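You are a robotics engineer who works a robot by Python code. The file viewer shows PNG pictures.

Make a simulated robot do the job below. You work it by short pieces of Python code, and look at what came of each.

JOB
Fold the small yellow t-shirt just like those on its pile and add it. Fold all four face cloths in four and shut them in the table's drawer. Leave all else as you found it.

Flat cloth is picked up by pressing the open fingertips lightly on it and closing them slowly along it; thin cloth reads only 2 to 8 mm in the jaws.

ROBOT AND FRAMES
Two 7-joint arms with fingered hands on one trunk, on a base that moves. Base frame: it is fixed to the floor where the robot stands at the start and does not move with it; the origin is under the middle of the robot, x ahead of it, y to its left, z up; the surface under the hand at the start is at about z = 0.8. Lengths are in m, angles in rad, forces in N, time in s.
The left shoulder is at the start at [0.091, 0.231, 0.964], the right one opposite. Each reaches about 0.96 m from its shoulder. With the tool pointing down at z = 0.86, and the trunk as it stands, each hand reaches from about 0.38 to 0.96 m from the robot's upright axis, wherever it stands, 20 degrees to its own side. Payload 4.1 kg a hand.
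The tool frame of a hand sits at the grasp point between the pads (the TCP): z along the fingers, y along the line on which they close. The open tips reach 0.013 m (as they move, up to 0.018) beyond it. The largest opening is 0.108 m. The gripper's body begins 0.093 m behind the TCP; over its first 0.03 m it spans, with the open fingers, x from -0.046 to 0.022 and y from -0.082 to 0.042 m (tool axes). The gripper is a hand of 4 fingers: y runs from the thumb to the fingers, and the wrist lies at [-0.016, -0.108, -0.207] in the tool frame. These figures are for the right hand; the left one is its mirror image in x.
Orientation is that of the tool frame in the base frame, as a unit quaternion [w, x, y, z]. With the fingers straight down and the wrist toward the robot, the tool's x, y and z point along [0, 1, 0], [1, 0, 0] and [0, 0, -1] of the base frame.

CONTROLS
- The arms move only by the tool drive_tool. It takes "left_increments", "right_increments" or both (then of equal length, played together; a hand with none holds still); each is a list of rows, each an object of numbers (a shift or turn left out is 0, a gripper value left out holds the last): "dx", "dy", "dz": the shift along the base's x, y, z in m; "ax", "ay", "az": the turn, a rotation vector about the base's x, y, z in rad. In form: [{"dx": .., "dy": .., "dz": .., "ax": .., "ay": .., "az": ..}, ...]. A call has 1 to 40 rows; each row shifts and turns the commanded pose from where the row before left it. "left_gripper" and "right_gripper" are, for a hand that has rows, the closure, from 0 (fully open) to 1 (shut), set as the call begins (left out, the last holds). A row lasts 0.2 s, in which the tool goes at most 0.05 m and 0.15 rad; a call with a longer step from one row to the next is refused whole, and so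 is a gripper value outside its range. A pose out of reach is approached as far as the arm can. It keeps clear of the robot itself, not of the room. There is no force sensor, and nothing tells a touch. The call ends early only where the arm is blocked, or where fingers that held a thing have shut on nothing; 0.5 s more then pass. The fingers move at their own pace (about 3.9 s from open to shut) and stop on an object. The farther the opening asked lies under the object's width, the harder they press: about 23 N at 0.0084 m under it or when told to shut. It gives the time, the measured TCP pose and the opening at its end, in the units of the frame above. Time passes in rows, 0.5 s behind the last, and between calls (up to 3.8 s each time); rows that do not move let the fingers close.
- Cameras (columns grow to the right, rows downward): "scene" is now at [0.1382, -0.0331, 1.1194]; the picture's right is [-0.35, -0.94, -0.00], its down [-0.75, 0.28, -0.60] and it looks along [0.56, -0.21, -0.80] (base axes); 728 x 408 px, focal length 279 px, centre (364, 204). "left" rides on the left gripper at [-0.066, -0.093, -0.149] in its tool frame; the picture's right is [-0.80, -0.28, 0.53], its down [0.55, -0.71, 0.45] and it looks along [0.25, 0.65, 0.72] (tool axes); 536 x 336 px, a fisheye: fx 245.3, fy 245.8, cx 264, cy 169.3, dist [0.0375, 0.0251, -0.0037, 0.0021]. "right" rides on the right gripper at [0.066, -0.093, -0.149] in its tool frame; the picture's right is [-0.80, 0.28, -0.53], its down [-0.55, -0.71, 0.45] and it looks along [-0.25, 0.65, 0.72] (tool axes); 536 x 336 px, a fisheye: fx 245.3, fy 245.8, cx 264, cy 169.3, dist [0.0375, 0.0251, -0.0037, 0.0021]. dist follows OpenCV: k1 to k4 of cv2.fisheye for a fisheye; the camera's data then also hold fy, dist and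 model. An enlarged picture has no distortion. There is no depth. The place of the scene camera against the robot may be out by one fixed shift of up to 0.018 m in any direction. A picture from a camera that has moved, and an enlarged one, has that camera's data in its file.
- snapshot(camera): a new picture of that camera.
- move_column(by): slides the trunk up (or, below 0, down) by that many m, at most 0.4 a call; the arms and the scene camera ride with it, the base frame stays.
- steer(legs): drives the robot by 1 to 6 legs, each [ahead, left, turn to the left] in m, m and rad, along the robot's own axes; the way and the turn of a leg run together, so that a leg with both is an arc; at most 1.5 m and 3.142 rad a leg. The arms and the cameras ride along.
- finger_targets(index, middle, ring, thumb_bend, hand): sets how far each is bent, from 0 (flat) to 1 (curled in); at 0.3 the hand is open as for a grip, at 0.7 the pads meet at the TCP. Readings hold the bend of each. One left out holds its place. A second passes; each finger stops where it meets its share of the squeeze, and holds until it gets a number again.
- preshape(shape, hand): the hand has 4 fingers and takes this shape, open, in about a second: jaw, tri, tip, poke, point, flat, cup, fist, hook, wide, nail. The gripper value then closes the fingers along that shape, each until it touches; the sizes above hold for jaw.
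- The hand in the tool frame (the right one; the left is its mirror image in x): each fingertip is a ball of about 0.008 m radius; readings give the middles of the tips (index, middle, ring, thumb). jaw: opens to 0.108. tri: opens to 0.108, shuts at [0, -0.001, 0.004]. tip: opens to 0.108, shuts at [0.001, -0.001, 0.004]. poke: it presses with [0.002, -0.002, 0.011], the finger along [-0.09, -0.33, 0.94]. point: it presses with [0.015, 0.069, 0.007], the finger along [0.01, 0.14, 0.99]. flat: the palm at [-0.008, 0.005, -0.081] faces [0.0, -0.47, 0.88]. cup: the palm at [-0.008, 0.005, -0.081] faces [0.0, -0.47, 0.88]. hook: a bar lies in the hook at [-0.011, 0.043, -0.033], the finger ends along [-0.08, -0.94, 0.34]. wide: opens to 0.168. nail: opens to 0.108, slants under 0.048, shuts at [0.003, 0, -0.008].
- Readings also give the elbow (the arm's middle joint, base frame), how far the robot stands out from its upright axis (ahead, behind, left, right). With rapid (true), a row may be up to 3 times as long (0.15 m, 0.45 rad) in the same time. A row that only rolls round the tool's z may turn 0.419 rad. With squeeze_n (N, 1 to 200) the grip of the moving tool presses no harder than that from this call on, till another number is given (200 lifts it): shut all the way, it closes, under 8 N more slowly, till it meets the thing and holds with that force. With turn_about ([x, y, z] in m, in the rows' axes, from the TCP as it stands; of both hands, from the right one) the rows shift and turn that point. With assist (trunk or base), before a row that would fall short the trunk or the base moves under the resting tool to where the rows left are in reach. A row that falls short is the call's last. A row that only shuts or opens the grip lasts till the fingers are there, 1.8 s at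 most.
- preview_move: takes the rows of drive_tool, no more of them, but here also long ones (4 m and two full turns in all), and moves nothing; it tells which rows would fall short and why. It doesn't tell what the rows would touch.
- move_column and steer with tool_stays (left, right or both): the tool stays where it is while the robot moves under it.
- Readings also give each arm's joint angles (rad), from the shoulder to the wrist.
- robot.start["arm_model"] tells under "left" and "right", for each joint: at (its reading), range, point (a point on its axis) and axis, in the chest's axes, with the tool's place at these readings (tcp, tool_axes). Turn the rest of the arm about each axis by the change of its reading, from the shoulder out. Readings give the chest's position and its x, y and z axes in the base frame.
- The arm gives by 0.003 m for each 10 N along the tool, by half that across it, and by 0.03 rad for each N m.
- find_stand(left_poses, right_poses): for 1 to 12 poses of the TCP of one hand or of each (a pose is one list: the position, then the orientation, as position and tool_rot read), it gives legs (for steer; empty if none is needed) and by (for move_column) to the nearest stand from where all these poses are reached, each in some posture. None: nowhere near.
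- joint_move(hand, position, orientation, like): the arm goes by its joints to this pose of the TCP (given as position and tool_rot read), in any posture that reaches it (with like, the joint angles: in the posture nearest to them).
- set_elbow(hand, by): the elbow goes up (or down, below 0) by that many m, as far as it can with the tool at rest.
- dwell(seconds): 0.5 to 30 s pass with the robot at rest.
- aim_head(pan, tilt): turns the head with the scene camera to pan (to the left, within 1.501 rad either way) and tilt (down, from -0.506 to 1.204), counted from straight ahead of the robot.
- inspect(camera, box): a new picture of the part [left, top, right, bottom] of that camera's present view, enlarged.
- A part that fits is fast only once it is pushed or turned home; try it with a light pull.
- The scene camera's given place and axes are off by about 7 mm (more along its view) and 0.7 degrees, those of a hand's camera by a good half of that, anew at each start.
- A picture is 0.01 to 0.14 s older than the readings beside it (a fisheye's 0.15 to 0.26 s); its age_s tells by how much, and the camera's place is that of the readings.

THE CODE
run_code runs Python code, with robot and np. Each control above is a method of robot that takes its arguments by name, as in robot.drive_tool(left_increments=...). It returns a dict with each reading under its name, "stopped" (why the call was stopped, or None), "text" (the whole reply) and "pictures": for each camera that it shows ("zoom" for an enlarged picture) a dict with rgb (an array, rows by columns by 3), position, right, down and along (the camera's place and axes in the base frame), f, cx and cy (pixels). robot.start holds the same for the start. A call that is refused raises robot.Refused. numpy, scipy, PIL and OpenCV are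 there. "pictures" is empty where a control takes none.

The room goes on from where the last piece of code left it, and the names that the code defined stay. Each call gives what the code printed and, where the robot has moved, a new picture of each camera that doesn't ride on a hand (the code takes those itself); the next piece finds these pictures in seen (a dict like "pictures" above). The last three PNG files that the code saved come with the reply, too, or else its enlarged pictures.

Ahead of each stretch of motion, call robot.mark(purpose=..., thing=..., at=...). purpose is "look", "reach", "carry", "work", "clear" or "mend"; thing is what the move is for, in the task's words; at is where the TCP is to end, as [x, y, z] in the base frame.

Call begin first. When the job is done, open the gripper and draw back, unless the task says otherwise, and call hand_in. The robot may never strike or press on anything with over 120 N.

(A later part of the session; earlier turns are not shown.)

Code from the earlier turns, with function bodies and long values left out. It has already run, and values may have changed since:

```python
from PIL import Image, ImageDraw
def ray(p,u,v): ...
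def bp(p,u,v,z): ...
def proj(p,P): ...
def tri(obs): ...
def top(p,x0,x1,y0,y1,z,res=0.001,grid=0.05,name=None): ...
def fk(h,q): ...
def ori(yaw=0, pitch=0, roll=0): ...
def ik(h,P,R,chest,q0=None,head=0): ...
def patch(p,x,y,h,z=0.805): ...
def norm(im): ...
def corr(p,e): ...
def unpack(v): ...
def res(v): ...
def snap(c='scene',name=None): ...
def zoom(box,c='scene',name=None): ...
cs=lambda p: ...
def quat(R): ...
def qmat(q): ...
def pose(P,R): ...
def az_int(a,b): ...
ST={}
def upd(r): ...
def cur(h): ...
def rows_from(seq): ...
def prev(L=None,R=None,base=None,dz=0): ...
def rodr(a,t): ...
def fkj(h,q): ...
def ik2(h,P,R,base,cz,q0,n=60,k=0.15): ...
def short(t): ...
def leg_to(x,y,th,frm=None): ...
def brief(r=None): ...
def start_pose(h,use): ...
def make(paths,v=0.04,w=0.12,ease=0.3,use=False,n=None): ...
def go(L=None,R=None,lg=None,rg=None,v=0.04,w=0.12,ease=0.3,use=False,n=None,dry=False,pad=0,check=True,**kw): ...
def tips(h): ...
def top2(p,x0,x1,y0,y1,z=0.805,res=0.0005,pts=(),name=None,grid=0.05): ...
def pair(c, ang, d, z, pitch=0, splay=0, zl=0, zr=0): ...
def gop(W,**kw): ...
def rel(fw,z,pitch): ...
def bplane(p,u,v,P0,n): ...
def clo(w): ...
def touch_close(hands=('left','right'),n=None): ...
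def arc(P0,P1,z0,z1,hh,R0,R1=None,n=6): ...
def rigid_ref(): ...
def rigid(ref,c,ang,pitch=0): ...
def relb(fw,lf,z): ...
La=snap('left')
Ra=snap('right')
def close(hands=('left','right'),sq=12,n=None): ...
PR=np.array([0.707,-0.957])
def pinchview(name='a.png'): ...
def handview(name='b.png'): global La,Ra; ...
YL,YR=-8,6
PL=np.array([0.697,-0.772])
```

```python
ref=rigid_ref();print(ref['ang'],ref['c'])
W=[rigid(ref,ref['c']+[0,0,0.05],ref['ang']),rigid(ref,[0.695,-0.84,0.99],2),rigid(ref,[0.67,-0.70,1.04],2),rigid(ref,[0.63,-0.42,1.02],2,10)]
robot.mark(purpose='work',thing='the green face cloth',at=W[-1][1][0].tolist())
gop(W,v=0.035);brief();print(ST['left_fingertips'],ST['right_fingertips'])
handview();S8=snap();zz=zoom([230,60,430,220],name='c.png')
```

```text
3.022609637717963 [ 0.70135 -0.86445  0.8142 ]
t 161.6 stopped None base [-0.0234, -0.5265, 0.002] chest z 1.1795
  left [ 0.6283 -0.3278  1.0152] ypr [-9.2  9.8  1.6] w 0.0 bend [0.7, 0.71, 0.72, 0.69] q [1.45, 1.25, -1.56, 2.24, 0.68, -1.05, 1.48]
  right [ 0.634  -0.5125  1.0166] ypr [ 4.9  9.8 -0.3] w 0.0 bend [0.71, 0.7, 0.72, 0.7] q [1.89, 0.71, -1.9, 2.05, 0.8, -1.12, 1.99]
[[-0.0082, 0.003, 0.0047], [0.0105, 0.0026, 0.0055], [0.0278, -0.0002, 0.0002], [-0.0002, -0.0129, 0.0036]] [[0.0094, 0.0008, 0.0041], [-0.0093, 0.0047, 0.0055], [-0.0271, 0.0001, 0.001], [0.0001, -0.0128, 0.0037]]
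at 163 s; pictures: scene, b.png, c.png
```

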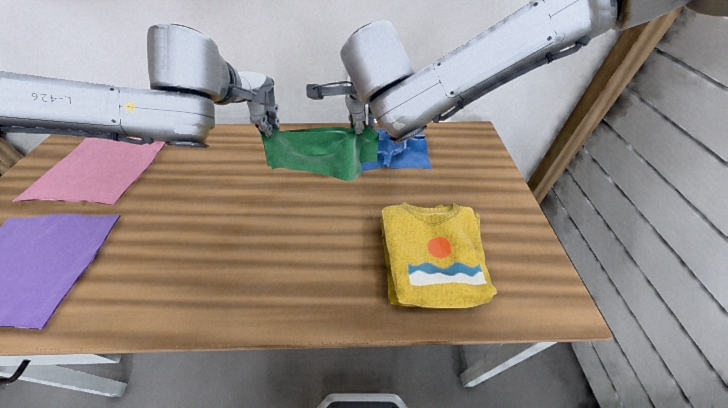

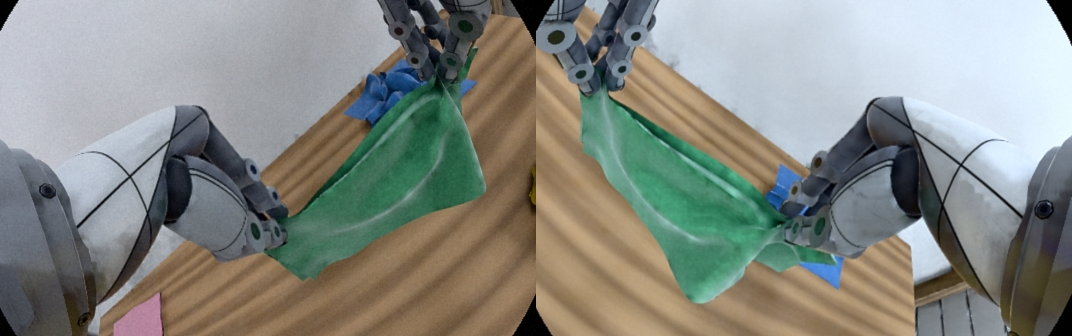

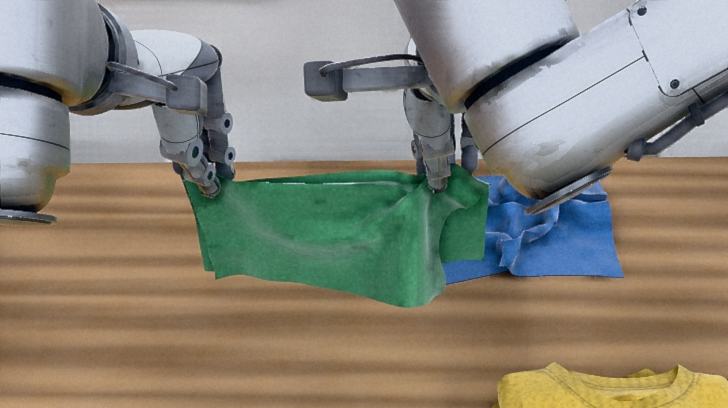

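```python
a=zoom([130,180,330,330],'right','a.png');b_=zoom([380,20,536,220],'left','b.png');c_=zoom([325,115,395,190],name='c.png')
```

```text
at 163 s; pictures: a.png, b.png, c.png
```

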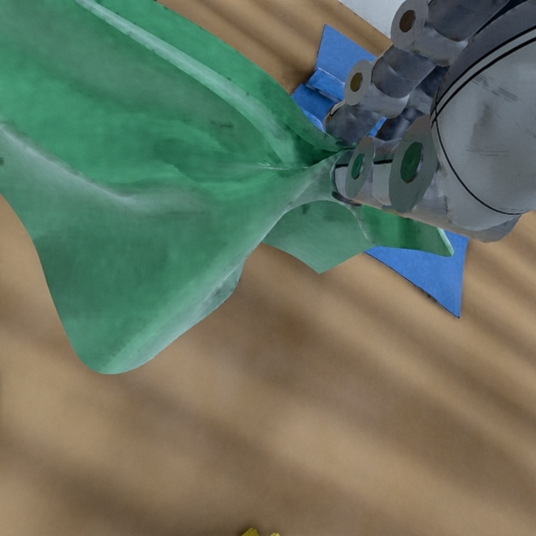

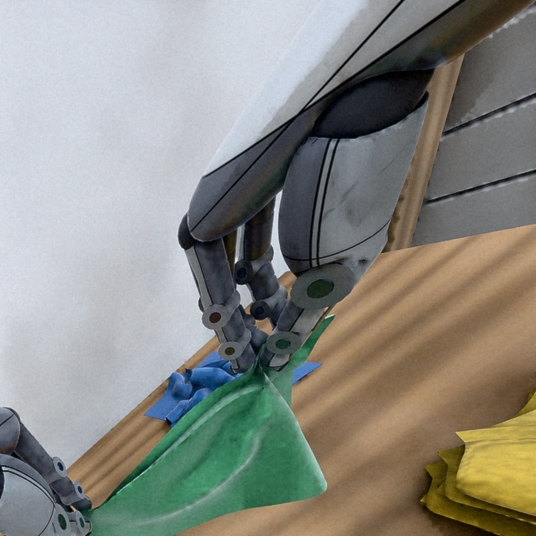

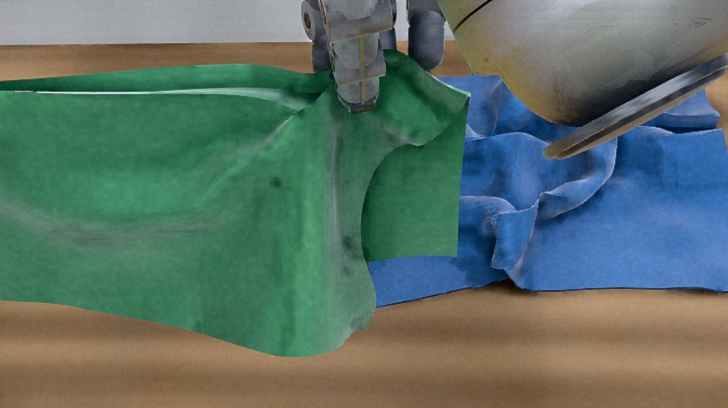

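```python
def widen(ref,d):
    r2=dict(ref);u=ref['L'][0]/np.linalg.norm(ref['L'][0])
    r2['L']=(ref['L'][0]+u*d/2,ref['L'][1]);r2['R']=(ref['R'][0]-u*d/2,ref['R'][1]);return r2
ref2=widen(ref,0.008)
W=[rigid(ref2,[0.63,-0.39,0.94],2,8),rigid(ref2,[0.625,-0.33,0.912],2,8),rigid(ref2,[0.61,-0.17,0.912],2,8)]
W2=W+[rigid(ref2,[0.55,-0.15,0.89],2,14),rigid(ref2,[0.46,-0.15,0.822],2,20)]
t=short(prev([w[0] for w in W2],[w[1] for w in W2]));print(t)
robot.mark(purpose='work',thing='the green face cloth',at=W[-1][1][0].tolist())
gop(W,v=0.028);brief()
handview();S8=snap();zz=zoom([130,110,330,250],name='c.png')
```

```text
every row is in reach
t 166.4 stopped None base [-0.0235, -0.5265, 0.002] chest z 1.1792
  left [ 0.6062 -0.0736  0.9111] ypr [-9.   7.8  1.3] w 0.0 bend [0.7, 0.71, 0.72, 0.68] q [1.16, 1.62, -1.67, 1.99, 0.56, -0.42, 1.23]
  right [ 0.6127 -0.2645  0.9118] ypr [ 4.8  7.8 -0.6] w 0.0 bend [0.71, 0.7, 0.72, 0.7] q [1.8, 0.02, -1.82, 1.41, 0.95, -1.18, 1.98]
at 167 s; pictures: scene, b.png, c.png
```

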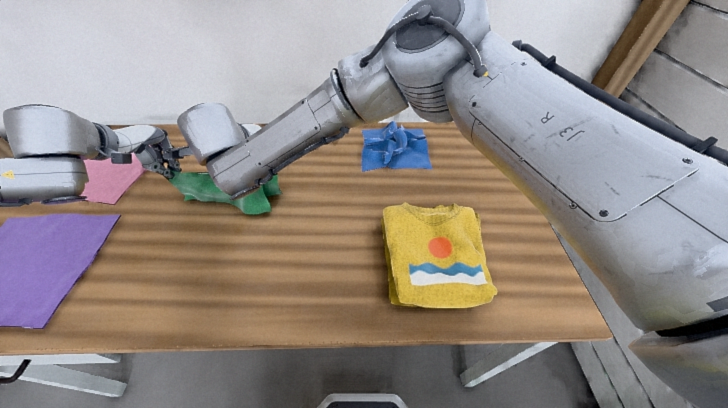

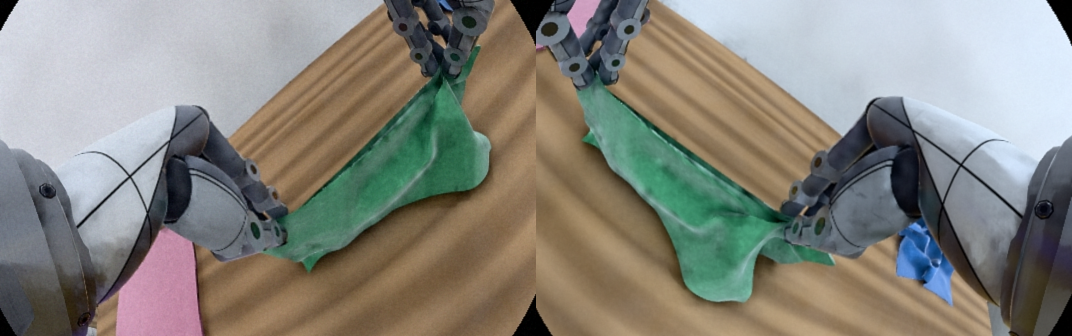

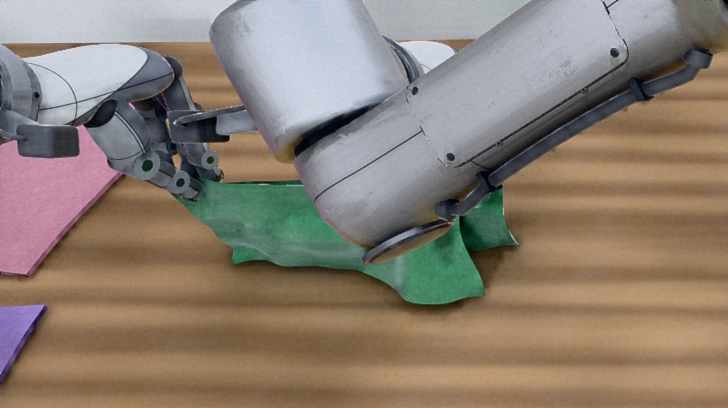

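```python
W=[rigid(ref2,[0.60,-0.16,0.94],2,4),rigid(ref2,[0.52,-0.15,0.948],2,-5),rigid(ref2,[0.43,-0.15,0.94],2,-14)]
W2=W+[rigid(ref2,[0.48,-0.15,0.912],2,-14),rigid(ref2,[0.55,-0.15,0.87],2,-16),rigid(ref2,[0.61,-0.15,0.822],2,-20)]
t=short(prev([w[0] for w in W2],[w[1] for w in W2]));print(t)
if 'every row' in t:
    robot.mark(purpose='work',thing='the green face cloth',at=W[-1][1][0].tolist())
    gop(W,v=0.028);brief()
    handview();S8=snap();zz=zoom([100,130,330,300],name='c.png')
```

```text
right hand would fall short: row 6 (row 6: the arm would meet the robot's body; short by 0.018 m and 0.017 rad; no clear posture reaches the last pose from here; it does with the base 0.1 m ahead and 0.0 to the left; it does with
at 167 s; pictures: scene
```

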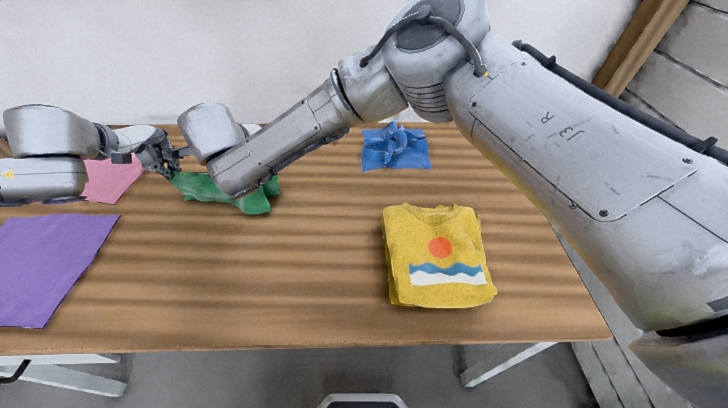

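```python
yc=-0.175
W=[rigid(ref2,[0.60,yc,0.94],2,4),rigid(ref2,[0.52,yc,0.948],2,-4),rigid(ref2,[0.42,yc,0.94],2,-10)]
W2=W+[rigid(ref2,[0.47,yc,0.912],2,-12),rigid(ref2,[0.54,yc,0.87],2,-14),rigid(ref2,[0.60,yc,0.822],2,-15),rigid(ref2,[0.62,yc,0.83],2,-12)]
t=short(prev([w[0] for w in W2],[w[1] for w in W2]));print(t)
if 'every row' in t:
    robot.mark(purpose='work',thing='the green face cloth',at=W[-1][1][0].tolist())
    gop(W,v=0.028);brief()
    handview();S8=snap();zz=zoom([100,130,330,300],name='c.png')
```

```text
every row is in reach
t 169.2 stopped None base [-0.0234, -0.5265, 0.002] chest z 1.1792
  left [ 0.4162 -0.0791  0.9408] ypr [-9.  -9.6 -1.9] w 0.0 bend [0.7, 0.71, 0.72, 0.68] q [1.35, 1.98, -1.78, 2.44, 1.12, -0.67, 0.81]
  right [ 0.423  -0.2714  0.9412] ypr [  4.8 -10.    0.6] w 0.0 bend [0.71, 0.7, 0.72, 0.7] q [1.88, 0.08, -1.61, 1.84, 1.24, -1.34, 2.14]
at 171 s; pictures: scene, b.png, c.png
```

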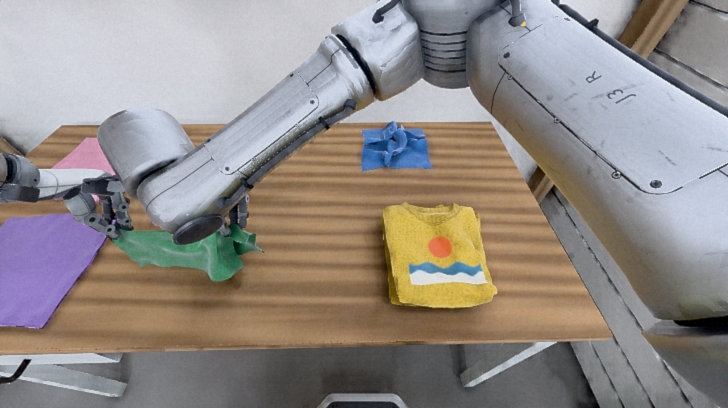

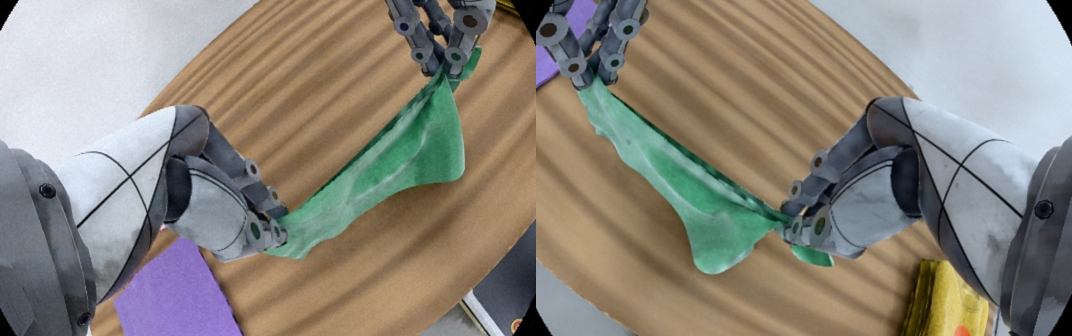

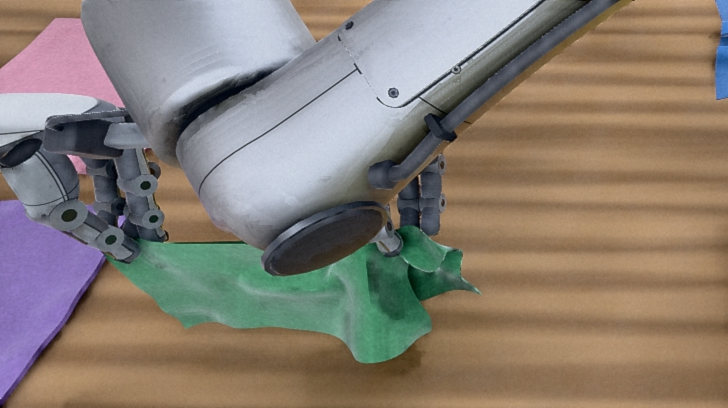

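```python
W=[rigid(ref2,[0.46,yc,0.915],2,-12),rigid(ref2,[0.51,yc,0.895],2,-13),rigid(ref2,[0.56,yc,0.858],2,-14),rigid(ref2,[0.60,yc,0.822],2,-15)]
robot.mark(purpose='work',thing='the green face cloth',at=W[-1][1][0].tolist())
gop(W,v=0.022);brief()
handview();S8=snap();zz=zoom([130,130,330,290],name='c.png')
```

```text
t 173.9 stopped None base [-0.0234, -0.5265, 0.002] chest z 1.1777
  left [ 0.5976 -0.0788  0.8215] ypr [ -9.4 -14.8  -3.4] w 0.0 bend [0.7, 0.71, 0.72, 0.68] q [1.34, 1.39, -1.86, 1.78, 1.38, -0.56, 0.65]
  right [ 0.6029 -0.2704  0.8208] ypr [  4.8 -15.6   0.2] w 0.0 bend [0.71, 0.7, 0.72, 0.7] q [1.59, -0.08, -1.69, 1.06, 1.28, -1.12, 1.52]
at 174 s; pictures: scene, b.png, c.png
```

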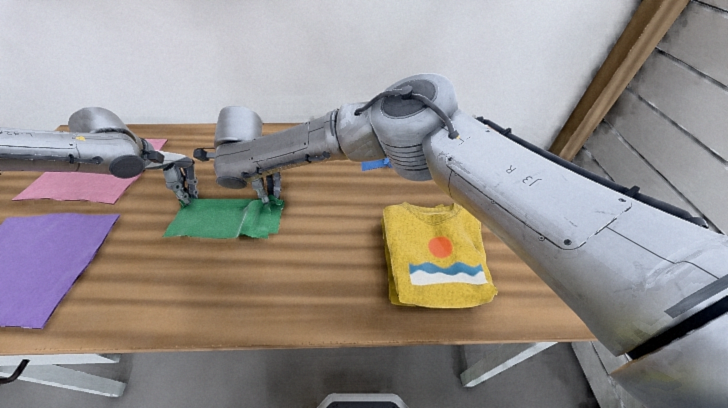

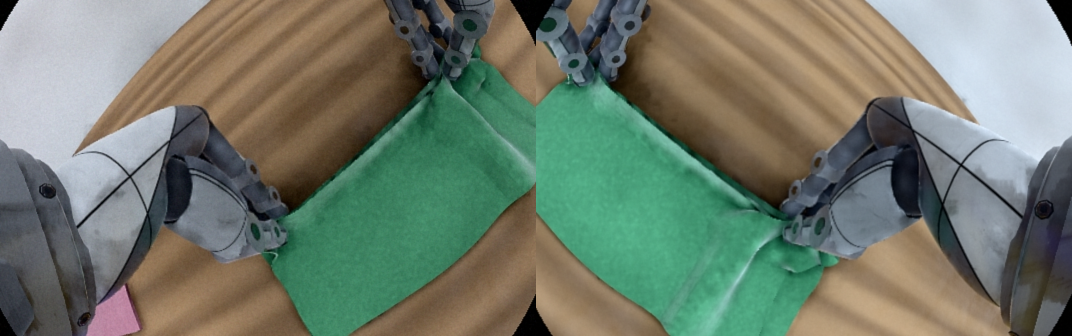

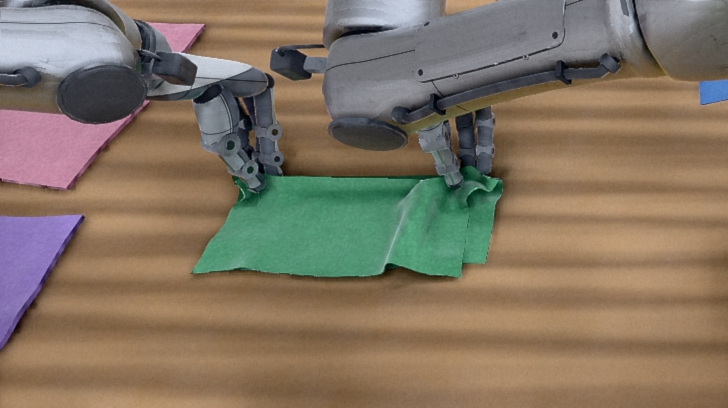

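```python
robot.mark(purpose='clear',thing='the green face cloth',at=[0.66,-0.62,0.95])
gop([rigid(ref2,[0.612,yc,0.824],2,-8)],lg=clo(0.03),rg=clo(0.03),n=6,ease=0)
W=[rigid(ref2,[0.636,yc,0.827],2,-2),rigid(ref2,[0.645,yc,0.87],2,0)]
go(L=[w[0] for w in W]+[([0.70,-0.40,0.95],ori(-10))],R=[w[1] for w in W]+[([0.70,-0.64,0.95],ori(10))],v=0.03);brief()
handview();S8=snap();zz=zoom([130,130,330,290],name='a.png');top2(zz,0.42,0.68,-0.36,0.0,z=0.808,name='c.png');
```

```text
t 180.6 stopped None base [-0.0235, -0.5265, 0.002] chest z 1.1795
  left [ 0.6998 -0.4009  0.9505] ypr [-9.9  0.2  0.1] w 0.0288 bend [0.58, 0.59, 0.59, 0.6] q [1.53, 0.93, -1.66, 1.86, 0.91, -0.95, 1.38]
  right [ 0.6998 -0.6403  0.9499] ypr [9.7 0.1 0.2] w 0.0303 bend [0.59, 0.59, 0.59, 0.58] q [1.62, 0.91, -1.79, 1.85, 0.92, -0.87, 1.46]
at 181 s; pictures: scene, b.png, a.png, c.png
```

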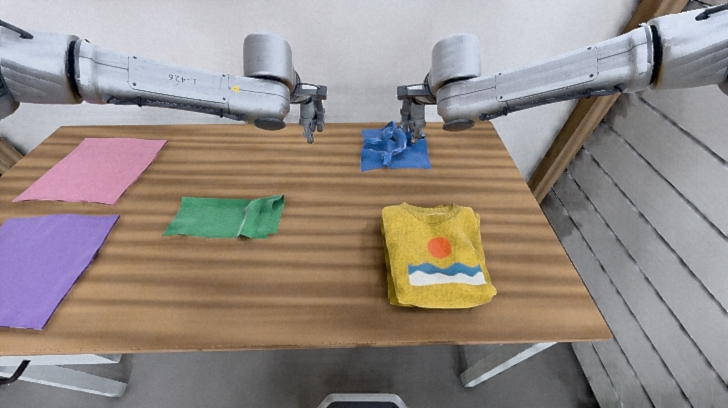

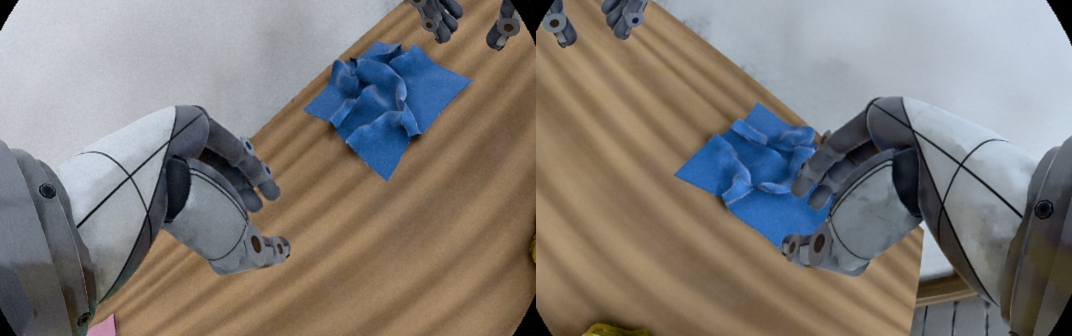

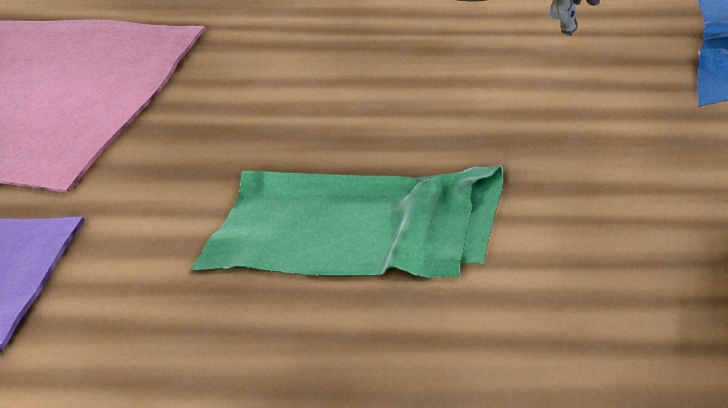

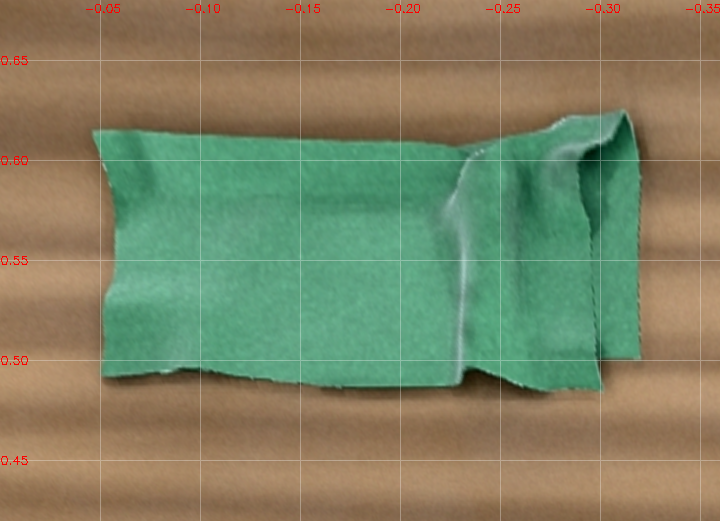

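```python
print(bp(La,388,181,0.804),bp(La,473,81,0.804),bp(Ra,139,175,0.804))
PL=np.array([0.755,-0.544]);PR=np.array([0.768,-0.705]);YL,YR=-12,12
robot.mark(purpose='reach',thing='the blue face cloth',at=[*PR,0.845])
go(L=[([0.745,-0.525,0.89],ori(YL)),([*PL,0.845],ori(YL))],R=[([0.76,-0.70,0.89],ori(YR)),([*PR,0.845],ori(YR))],lg=clo(0.04),rg=clo(0.04),v=0.035);brief()
handview()
def handtop(x0,x1,y0,y1,z=0.804,res=0.0006,name='a.png'):
    T=np.r_[tips('left'),tips('right')]
    Image.fromarray(np.hstack([top2(p,x0,x1,y0,y1,z=z,res=res,pts=T) for p in(La,Ra)])).save(name)
handtop(0.66,0.96,-0.80,-0.45)
```

```text
[ 0.72311655 -0.51546085  0.804     ] [ 0.73532953 -0.72142294  0.804     ] [ 0.72345429 -0.51675551  0.804     ]
t 183.6 stopped None base [-0.0234, -0.5265, 0.002] chest z 1.1793
  left [ 0.7551 -0.5453  0.8448] ypr [-11.8  -0.4   0.2] w 0.0372 bend [0.55, 0.55, 0.55, 0.56] q [1.44, 0.46, -1.69, 1.35, 0.89, -0.87, 1.36]
  right [ 0.7682 -0.7048  0.845 ] ypr [12.2 -0.1  0.1] w 0.0399 bend [0.55, 0.55, 0.55, 0.55] q [1.44, 0.83, -1.84, 1.5, 0.92, -0.6, 1.25]
at 184 s; pictures: scene, b.png, a.png
```

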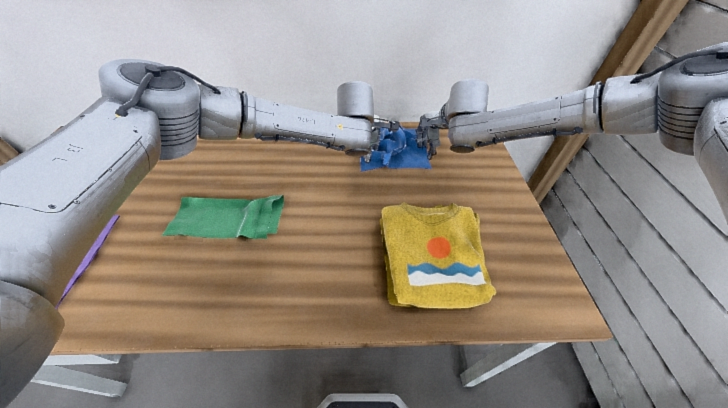

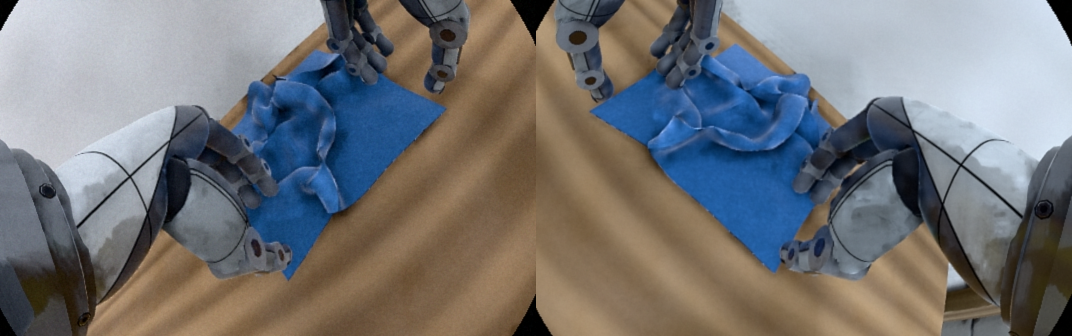

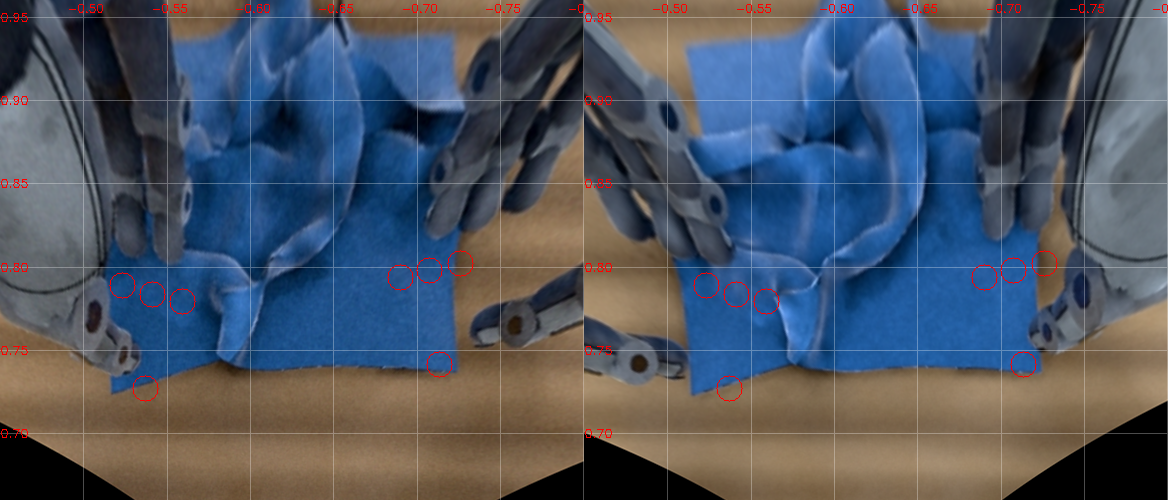

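```python
PL=np.array([0.761,-0.541]);PR=np.array([0.771,-0.701])
go(L=[([*PL,0.828],ori(YL)),([*PL,0.811],ori(YL))],R=[([*PR,0.828],ori(YR)),([*PR,0.811],ori(YR))],v=0.011);brief()
robot.mark(purpose='work',thing='the blue face cloth',at=[0.67,-0.58,1.09])
close();brief();print(ST['left_fingertips'],ST['right_fingertips'])
pinchview();handview()
```

```text
t 184.9 stopped None base [-0.0234, -0.5265, 0.002] chest z 1.1796
  left [ 0.7611 -0.5416  0.8138] ypr [-12.3   0.2  -0.1] w 0.0378 bend [0.55, 0.55, 0.55, 0.56] q [1.39, 0.43, -1.69, 1.28, 0.84, -0.81, 1.35]
  right [ 0.771  -0.7011  0.8137] ypr [12.2  0.2 -0. ] w 0.0402 bend [0.55, 0.55, 0.55, 0.55] q [1.38, 0.78, -1.82, 1.43, 0.87, -0.58, 1.26]
t 187.6 stopped None base [-0.0235, -0.5265, 0.002] chest z 1.1794
  left [ 0.7609 -0.5422  0.8147] ypr [-12.3   0.2  -0.1] w 0.0 bend [0.67, 0.71, 0.72, 0.7] q [1.39, 0.43, -1.69, 1.28, 0.84, -0.81, 1.35]
  right [ 0.7702 -0.7011  0.814 ] ypr [12.3 -0.1  0.1] w 0.0 bend [0.7, 0.71, 0.72, 0.69] q [1.38, 0.78, -1.82, 1.43, 0.87, -0.58, 1.26]
[[-0.0091, 0.0046, 0.0045], [0.0097, 0.0036, 0.0049], [0.0271, -0.0001, -0.0002], [-0.0013, -0.0087, 0.0047]] [[0.0092, 0.0028, 0.0052], [-0.0106, 0.0032, 0.0037], [-0.0267, -0.0004, -0.0004], [0.001, -0.0104, 0.0038]]
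at 188 s; pictures: scene, a.png, b.png
```

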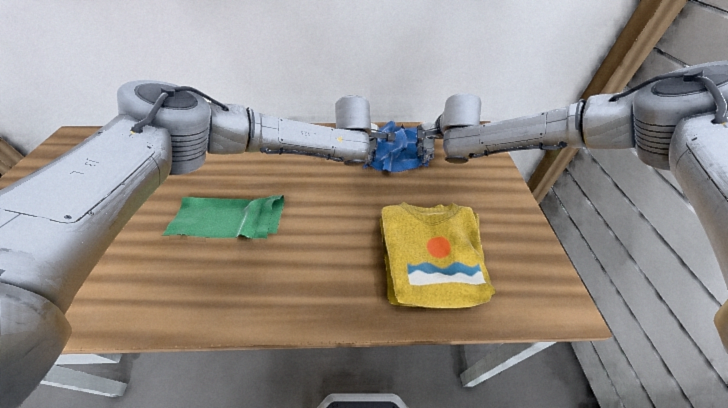

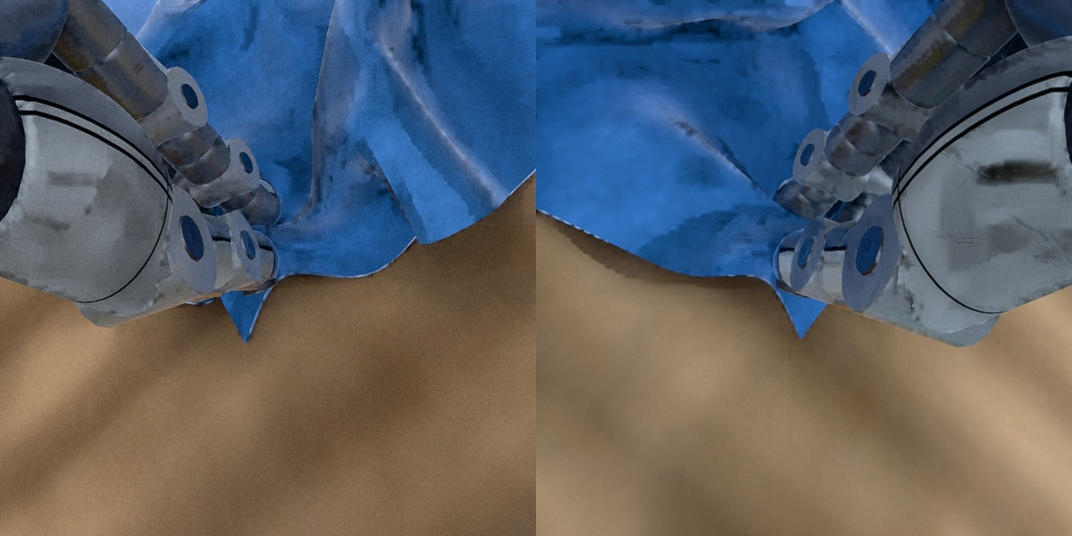

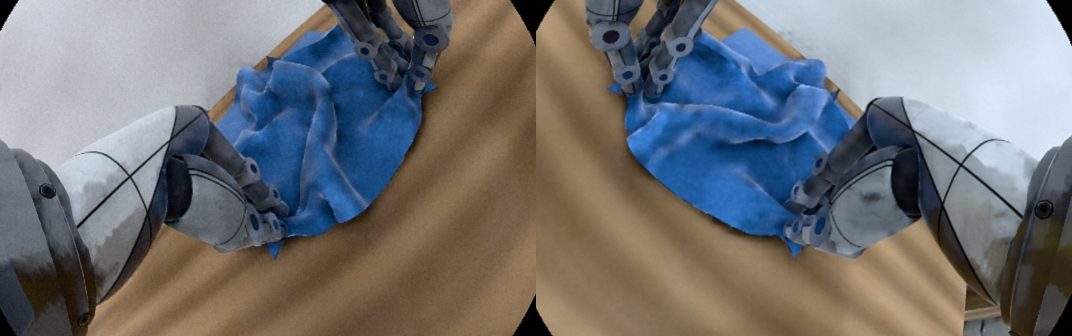

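```python
W=[pair([0.766,-0.621],3,0.168,0.85,splay=12),pair([0.76,-0.60],2.5,0.20,0.96,splay=8),pair([0.70,-0.53],2,0.212,1.07,splay=4),pair([0.63,-0.475],1.5,0.214,1.085,splay=3)]
gop(W,v=0.03);brief();print(ST['left_fingertips'],ST['right_fingertips'])
handview();zz=zoom([230,40,430,220],name='c.png')
```

```text
t 191.1 stopped None base [-0.0235, -0.5265, 0.002] chest z 1.1796
  left [ 0.6264 -0.3656  1.0821] ypr [-1.5  0.1 -0.2] w 0.0 bend [0.67, 0.71, 0.72, 0.7] q [1.7, 1.15, -1.53, 2.15, 1.13, -1.21, 1.47]
  right [ 0.6323 -0.5795  1.0836] ypr [ 4.2  0.3 -0.3] w 0.0 bend [0.7, 0.71, 0.72, 0.69] q [1.94, 0.91, -1.76, 2.05, 1.18, -1.1, 1.63]
[[-0.0091, 0.0046, 0.0045], [0.0078, 0.0042, 0.0054], [0.0271, -0.0001, -0.0002], [-0.0013, -0.0087, 0.0047]] [[0.0092, 0.0028, 0.0052], [-0.0106, 0.0032, 0.0037], [-0.0267, -0.0004, -0.0004], [0.0008, -0.0102, 0.0039]]
at 193 s; pictures: scene, b.png, c.png
```

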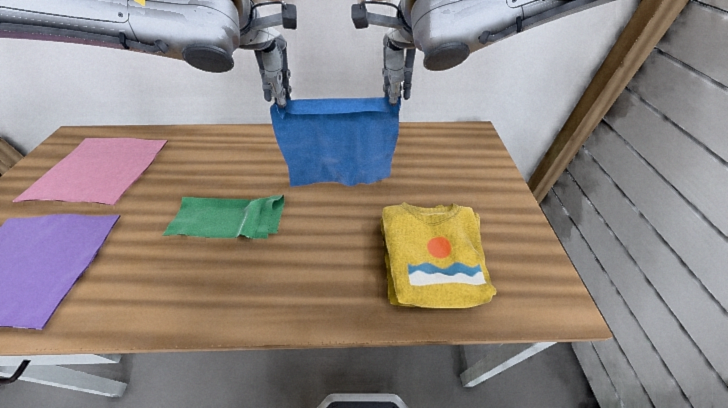

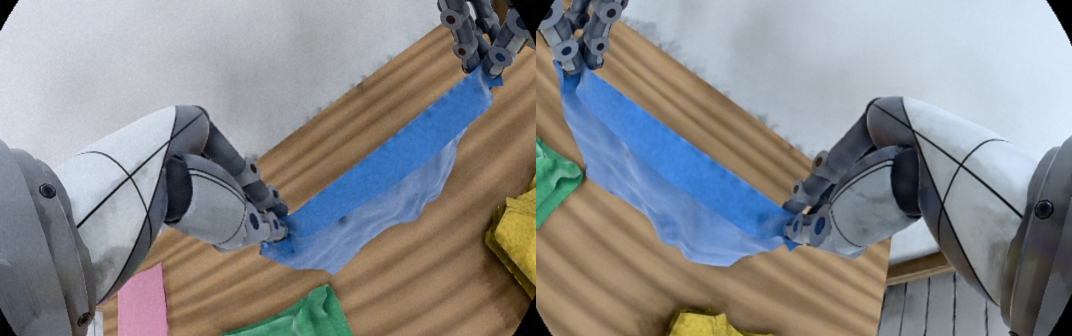

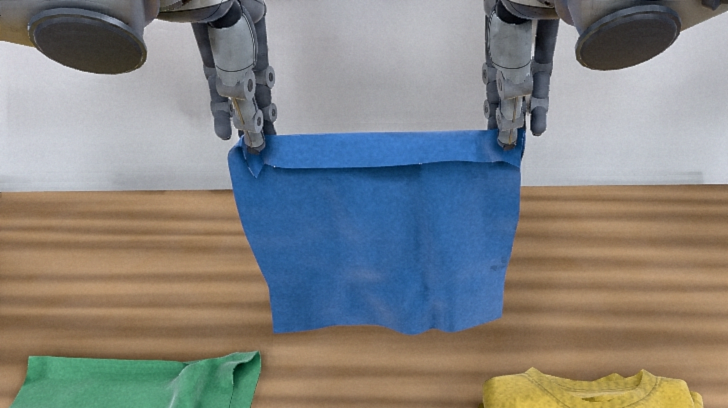

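```python
for uv in [(274,333),(502,318),(380,166)]: print(bplane(zz,*uv,[0.63,0,0],np.array([1.,0,0])).round(3))
yc=-0.485;D=0.214
W=[pair([0.61,yc],1.5,D,1.045,splay=3),pair([0.665,yc],1.5,D,1.015,splay=3),pair([0.75,yc],1.5,D,0.955,splay=3,pitch=-4),pair([0.815,yc],1.5,D,0.895,splay=3,pitch=-5)]
robot.mark(purpose='work',thing='the blue face cloth',at=W[-1][1][0].tolist())
gop(W,v=0.024);brief()
handview();zz=zoom([260,100,440,230],name='a.png');top2(zz,0.56,0.9,-0.68,-0.28,z=0.804,name='c.png',res=0.0006);
```

```text
[ 0.63  -0.335  0.833]
[ 0.63  -0.596  0.859]
[ 0.63  -0.472  1.049]
t 197.9 stopped None base [-0.0234, -0.5265, 0.002] chest z 1.1793
  left [ 0.8134 -0.3787  0.8949] ypr [-1.4 -5.1  0. ] w 0.0 bend [0.67, 0.71, 0.72, 0.7] q [1.47, 0.67, -1.63, 1.25, 1.18, -0.89, 1.09]
  right [ 0.819  -0.5917  0.8937] ypr [ 4.5 -5.6 -0. ] w 0.0 bend [0.7, 0.71, 0.72, 0.69] q [1.59, 0.49, -1.81, 1.13, 1.35, -0.8, 1.09]
at 198 s; pictures: scene, b.png, a.png, c.png
```

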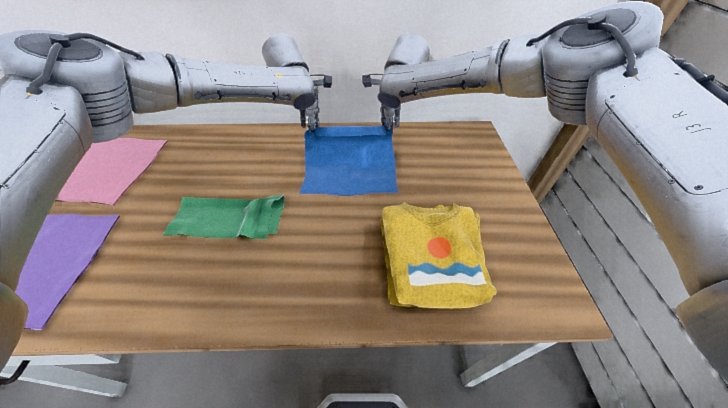

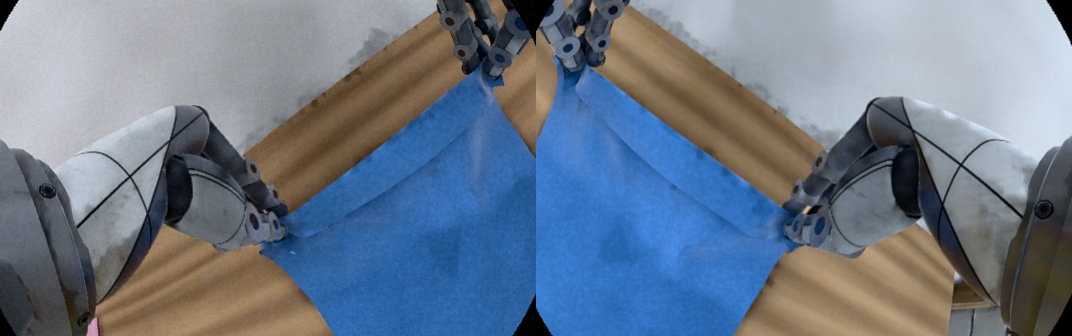

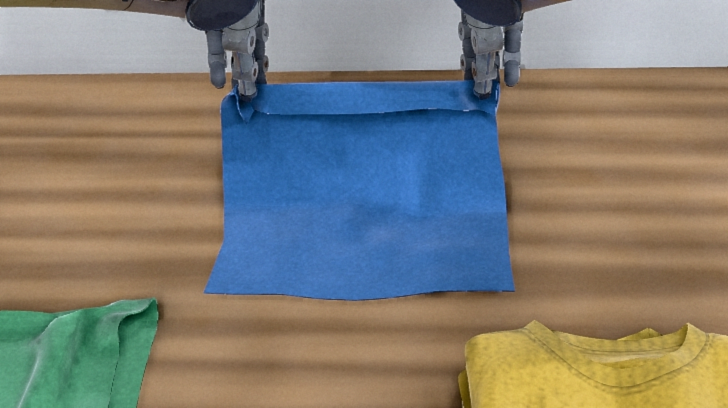

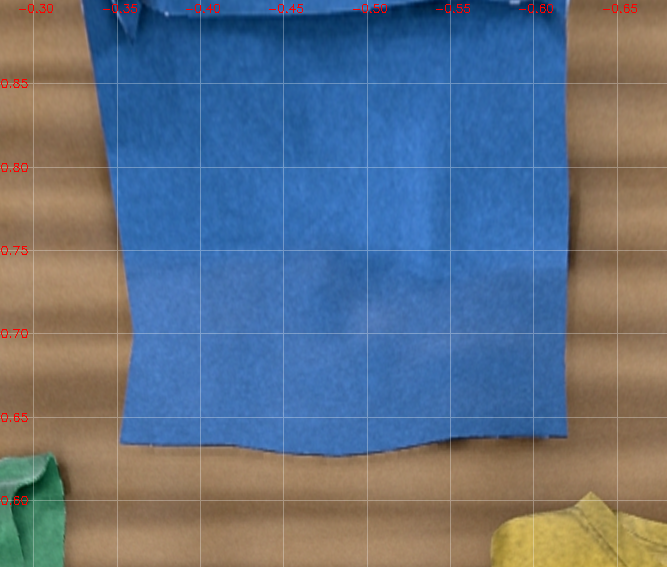

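```python
yc=-0.486
W=[pair([0.803,yc],1.2,D,0.868,splay=3,pitch=-5),pair([0.76,yc],1,D,0.878,splay=3,pitch=-8),pair([0.71,yc],1,D,0.872,splay=3,pitch=-12),pair([0.674,yc],1,D,0.848,splay=3,pitch=-15),pair([0.678,yc],1,D,0.824,splay=3,pitch=-15)]
robot.mark(purpose='work',thing='the blue face cloth',at=W[-1][1][0].tolist())
gop(W,v=0.02);brief()
handview();zz=zoom([260,120,440,230],name='a.png');top2(zz,0.56,0.9,-0.68,-0.28,z=0.806,name='c.png',res=0.0006);
```

```text
t 201.0 stopped None base [-0.0234, -0.5265, 0.002] chest z 1.1801
  left [ 0.6757 -0.3789  0.8246] ypr [ -2.  -15.1   0.1] w 0.0 bend [0.67, 0.71, 0.72, 0.7] q [1.39, 0.81, -1.68, 1.68, 1.08, -0.98, 1.34]
  right [ 0.6798 -0.5923  0.8249] ypr [  4.1 -14.8   0. ] w 0.0 bend [0.7, 0.71, 0.72, 0.69] q [1.56, 0.64, -1.88, 1.61, 1.17, -0.87, 1.45]
at 201 s; pictures: scene, b.png, a.png, c.png
```

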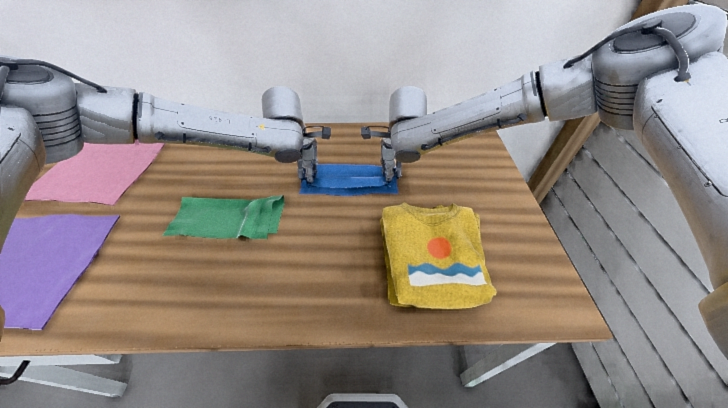

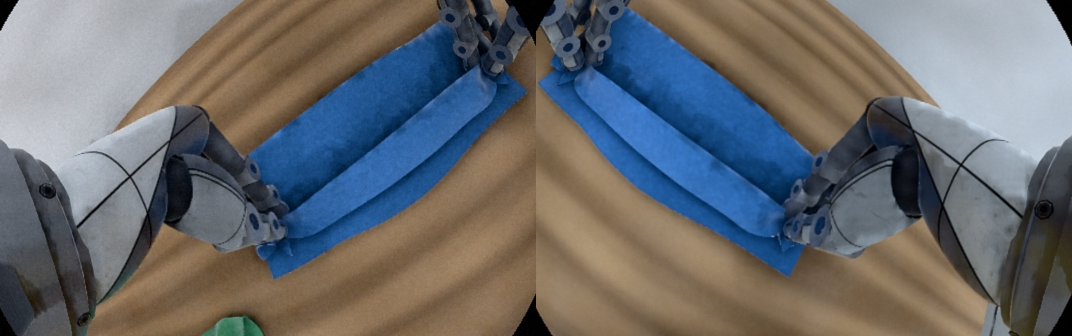

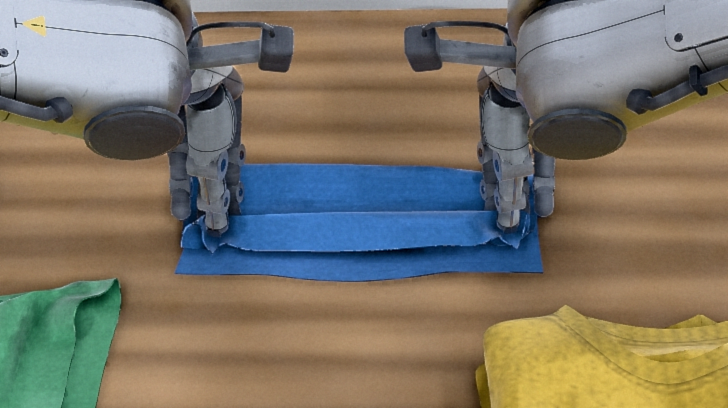

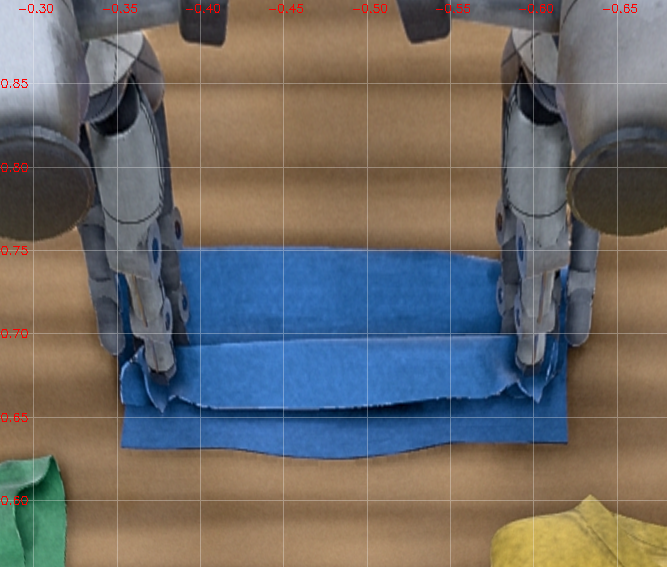

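```python
handtop(0.58,0.82,-0.66,-0.31,z=0.806)
print('fold mid',tri([(La,345,87),(Ra,712-536,82)]))
```

```text
fold mid (array([ 0.71688397, -0.48104111,  0.84257389]), [array([1.9, 2.5]), array([ 1.9, -2.6])])
at 201 s; pictures: a.png
```

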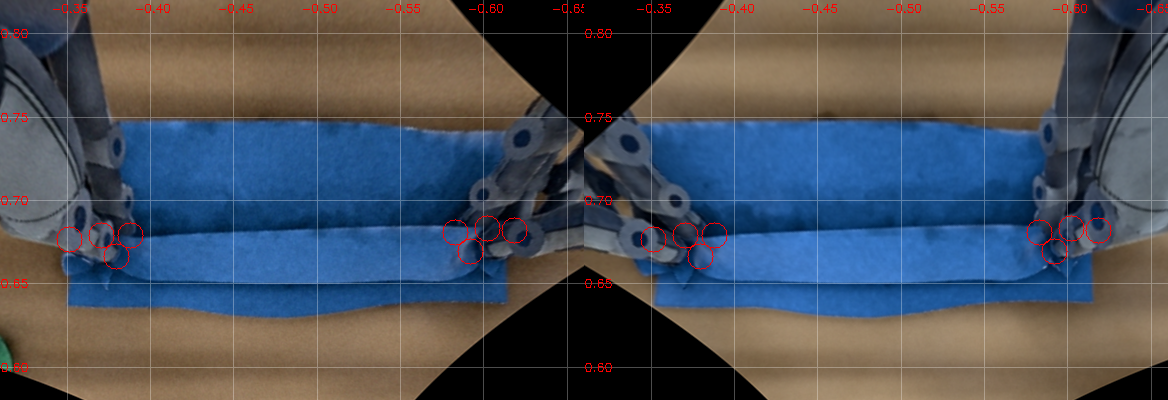

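```python
W=[pair([0.695,yc],1,D,0.87,splay=3,pitch=-12),pair([0.76,yc],1,D,0.90,splay=3,pitch=-8),pair([0.83,yc],1,D,0.875,splay=3,pitch=-8),pair([0.872,yc],1,D,0.832,splay=3,pitch=-10)]
robot.mark(purpose='mend',thing='the blue face cloth',at=W[-1][1][0].tolist())
gop(W,v=0.022);brief()
handview();zz=zoom([260,110,440,220],name='a.png');top2(zz,0.56,0.95,-0.68,-0.28,z=0.804,name='c.png',res=0.0006);
```

```text
Traceback (most recent call last):
  File "code79", line 4, in <module>
    gop(W,v=0.022);brief()
    ~~~^^^^^^^^^^^
  File "code21", line 6, in gop
    def gop(W,**kw): return go(L=[w[0] for w in W],R=[w[1] for w in W],**kw)
                            ~~^^^^^^^^^^^^^^^^^^^^^^^^^^^^^^^^^^^^^^^^^^^^^^
  File "code16", line 38, in go
    if 'every row is in reach' not in t: raise RuntimeError(t)
                                         ^^^^^^^^^^^^^^^^^^^^^
RuntimeError: left hand would fall short: row 13, 14 (row 13: the arm is stretched; short by 0.005 m and 0.0 rad; no clear posture reaches the last pose from here; it does with the base 0.1 m ahead and 0.0 to the left; it does with the tool tur / right hand would fall short: row 12, 13, 14 (row 12: the arm is stretched; short by 0.004 m and 0.0 rad; no clear posture reaches the last pose from here; it does with the base 0.1 m ahead and 0.0 to the left; with assist the robo
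at 201 s; pictures: scene
```

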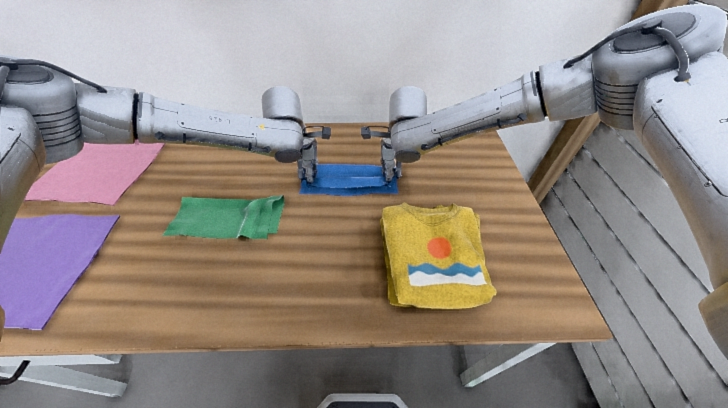

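```python
W=[pair([0.695,yc],1,D,0.87,splay=3,pitch=-12),pair([0.76,yc],1,D,0.90,splay=3,pitch=-6),pair([0.83,yc],1,D,0.875,splay=3,pitch=0),pair([0.872,yc],1,D,0.83,splay=3,pitch=2)]
robot.mark(purpose='mend',thing='the blue face cloth',at=W[-1][1][0].tolist())
gop(W,v=0.022);brief()
handview();zz=zoom([260,110,440,220],name='a.png');top2(zz,0.56,0.95,-0.68,-0.28,z=0.804,name='c.png',res=0.0006);
```

```text
t 204.3 stopped None base [-0.0234, -0.5265, 0.002] chest z 1.1809
  left [ 0.8716 -0.3794  0.8295] ypr [-2.3  1.9  0.2] w 0.0 bend [0.67, 0.71, 0.72, 0.7] q [1.36, 0.47, -1.65, 0.87, 1.1, -0.67, 1.0]
  right [ 0.8765 -0.5926  0.829 ] ypr [4.1 2.  0.4] w 0.0 bend [0.7, 0.71, 0.72, 0.69] q [1.44, 0.28, -1.81, 0.68, 1.31, -0.61, 0.96]
at 204 s; pictures: scene, b.png, a.png, c.png
```

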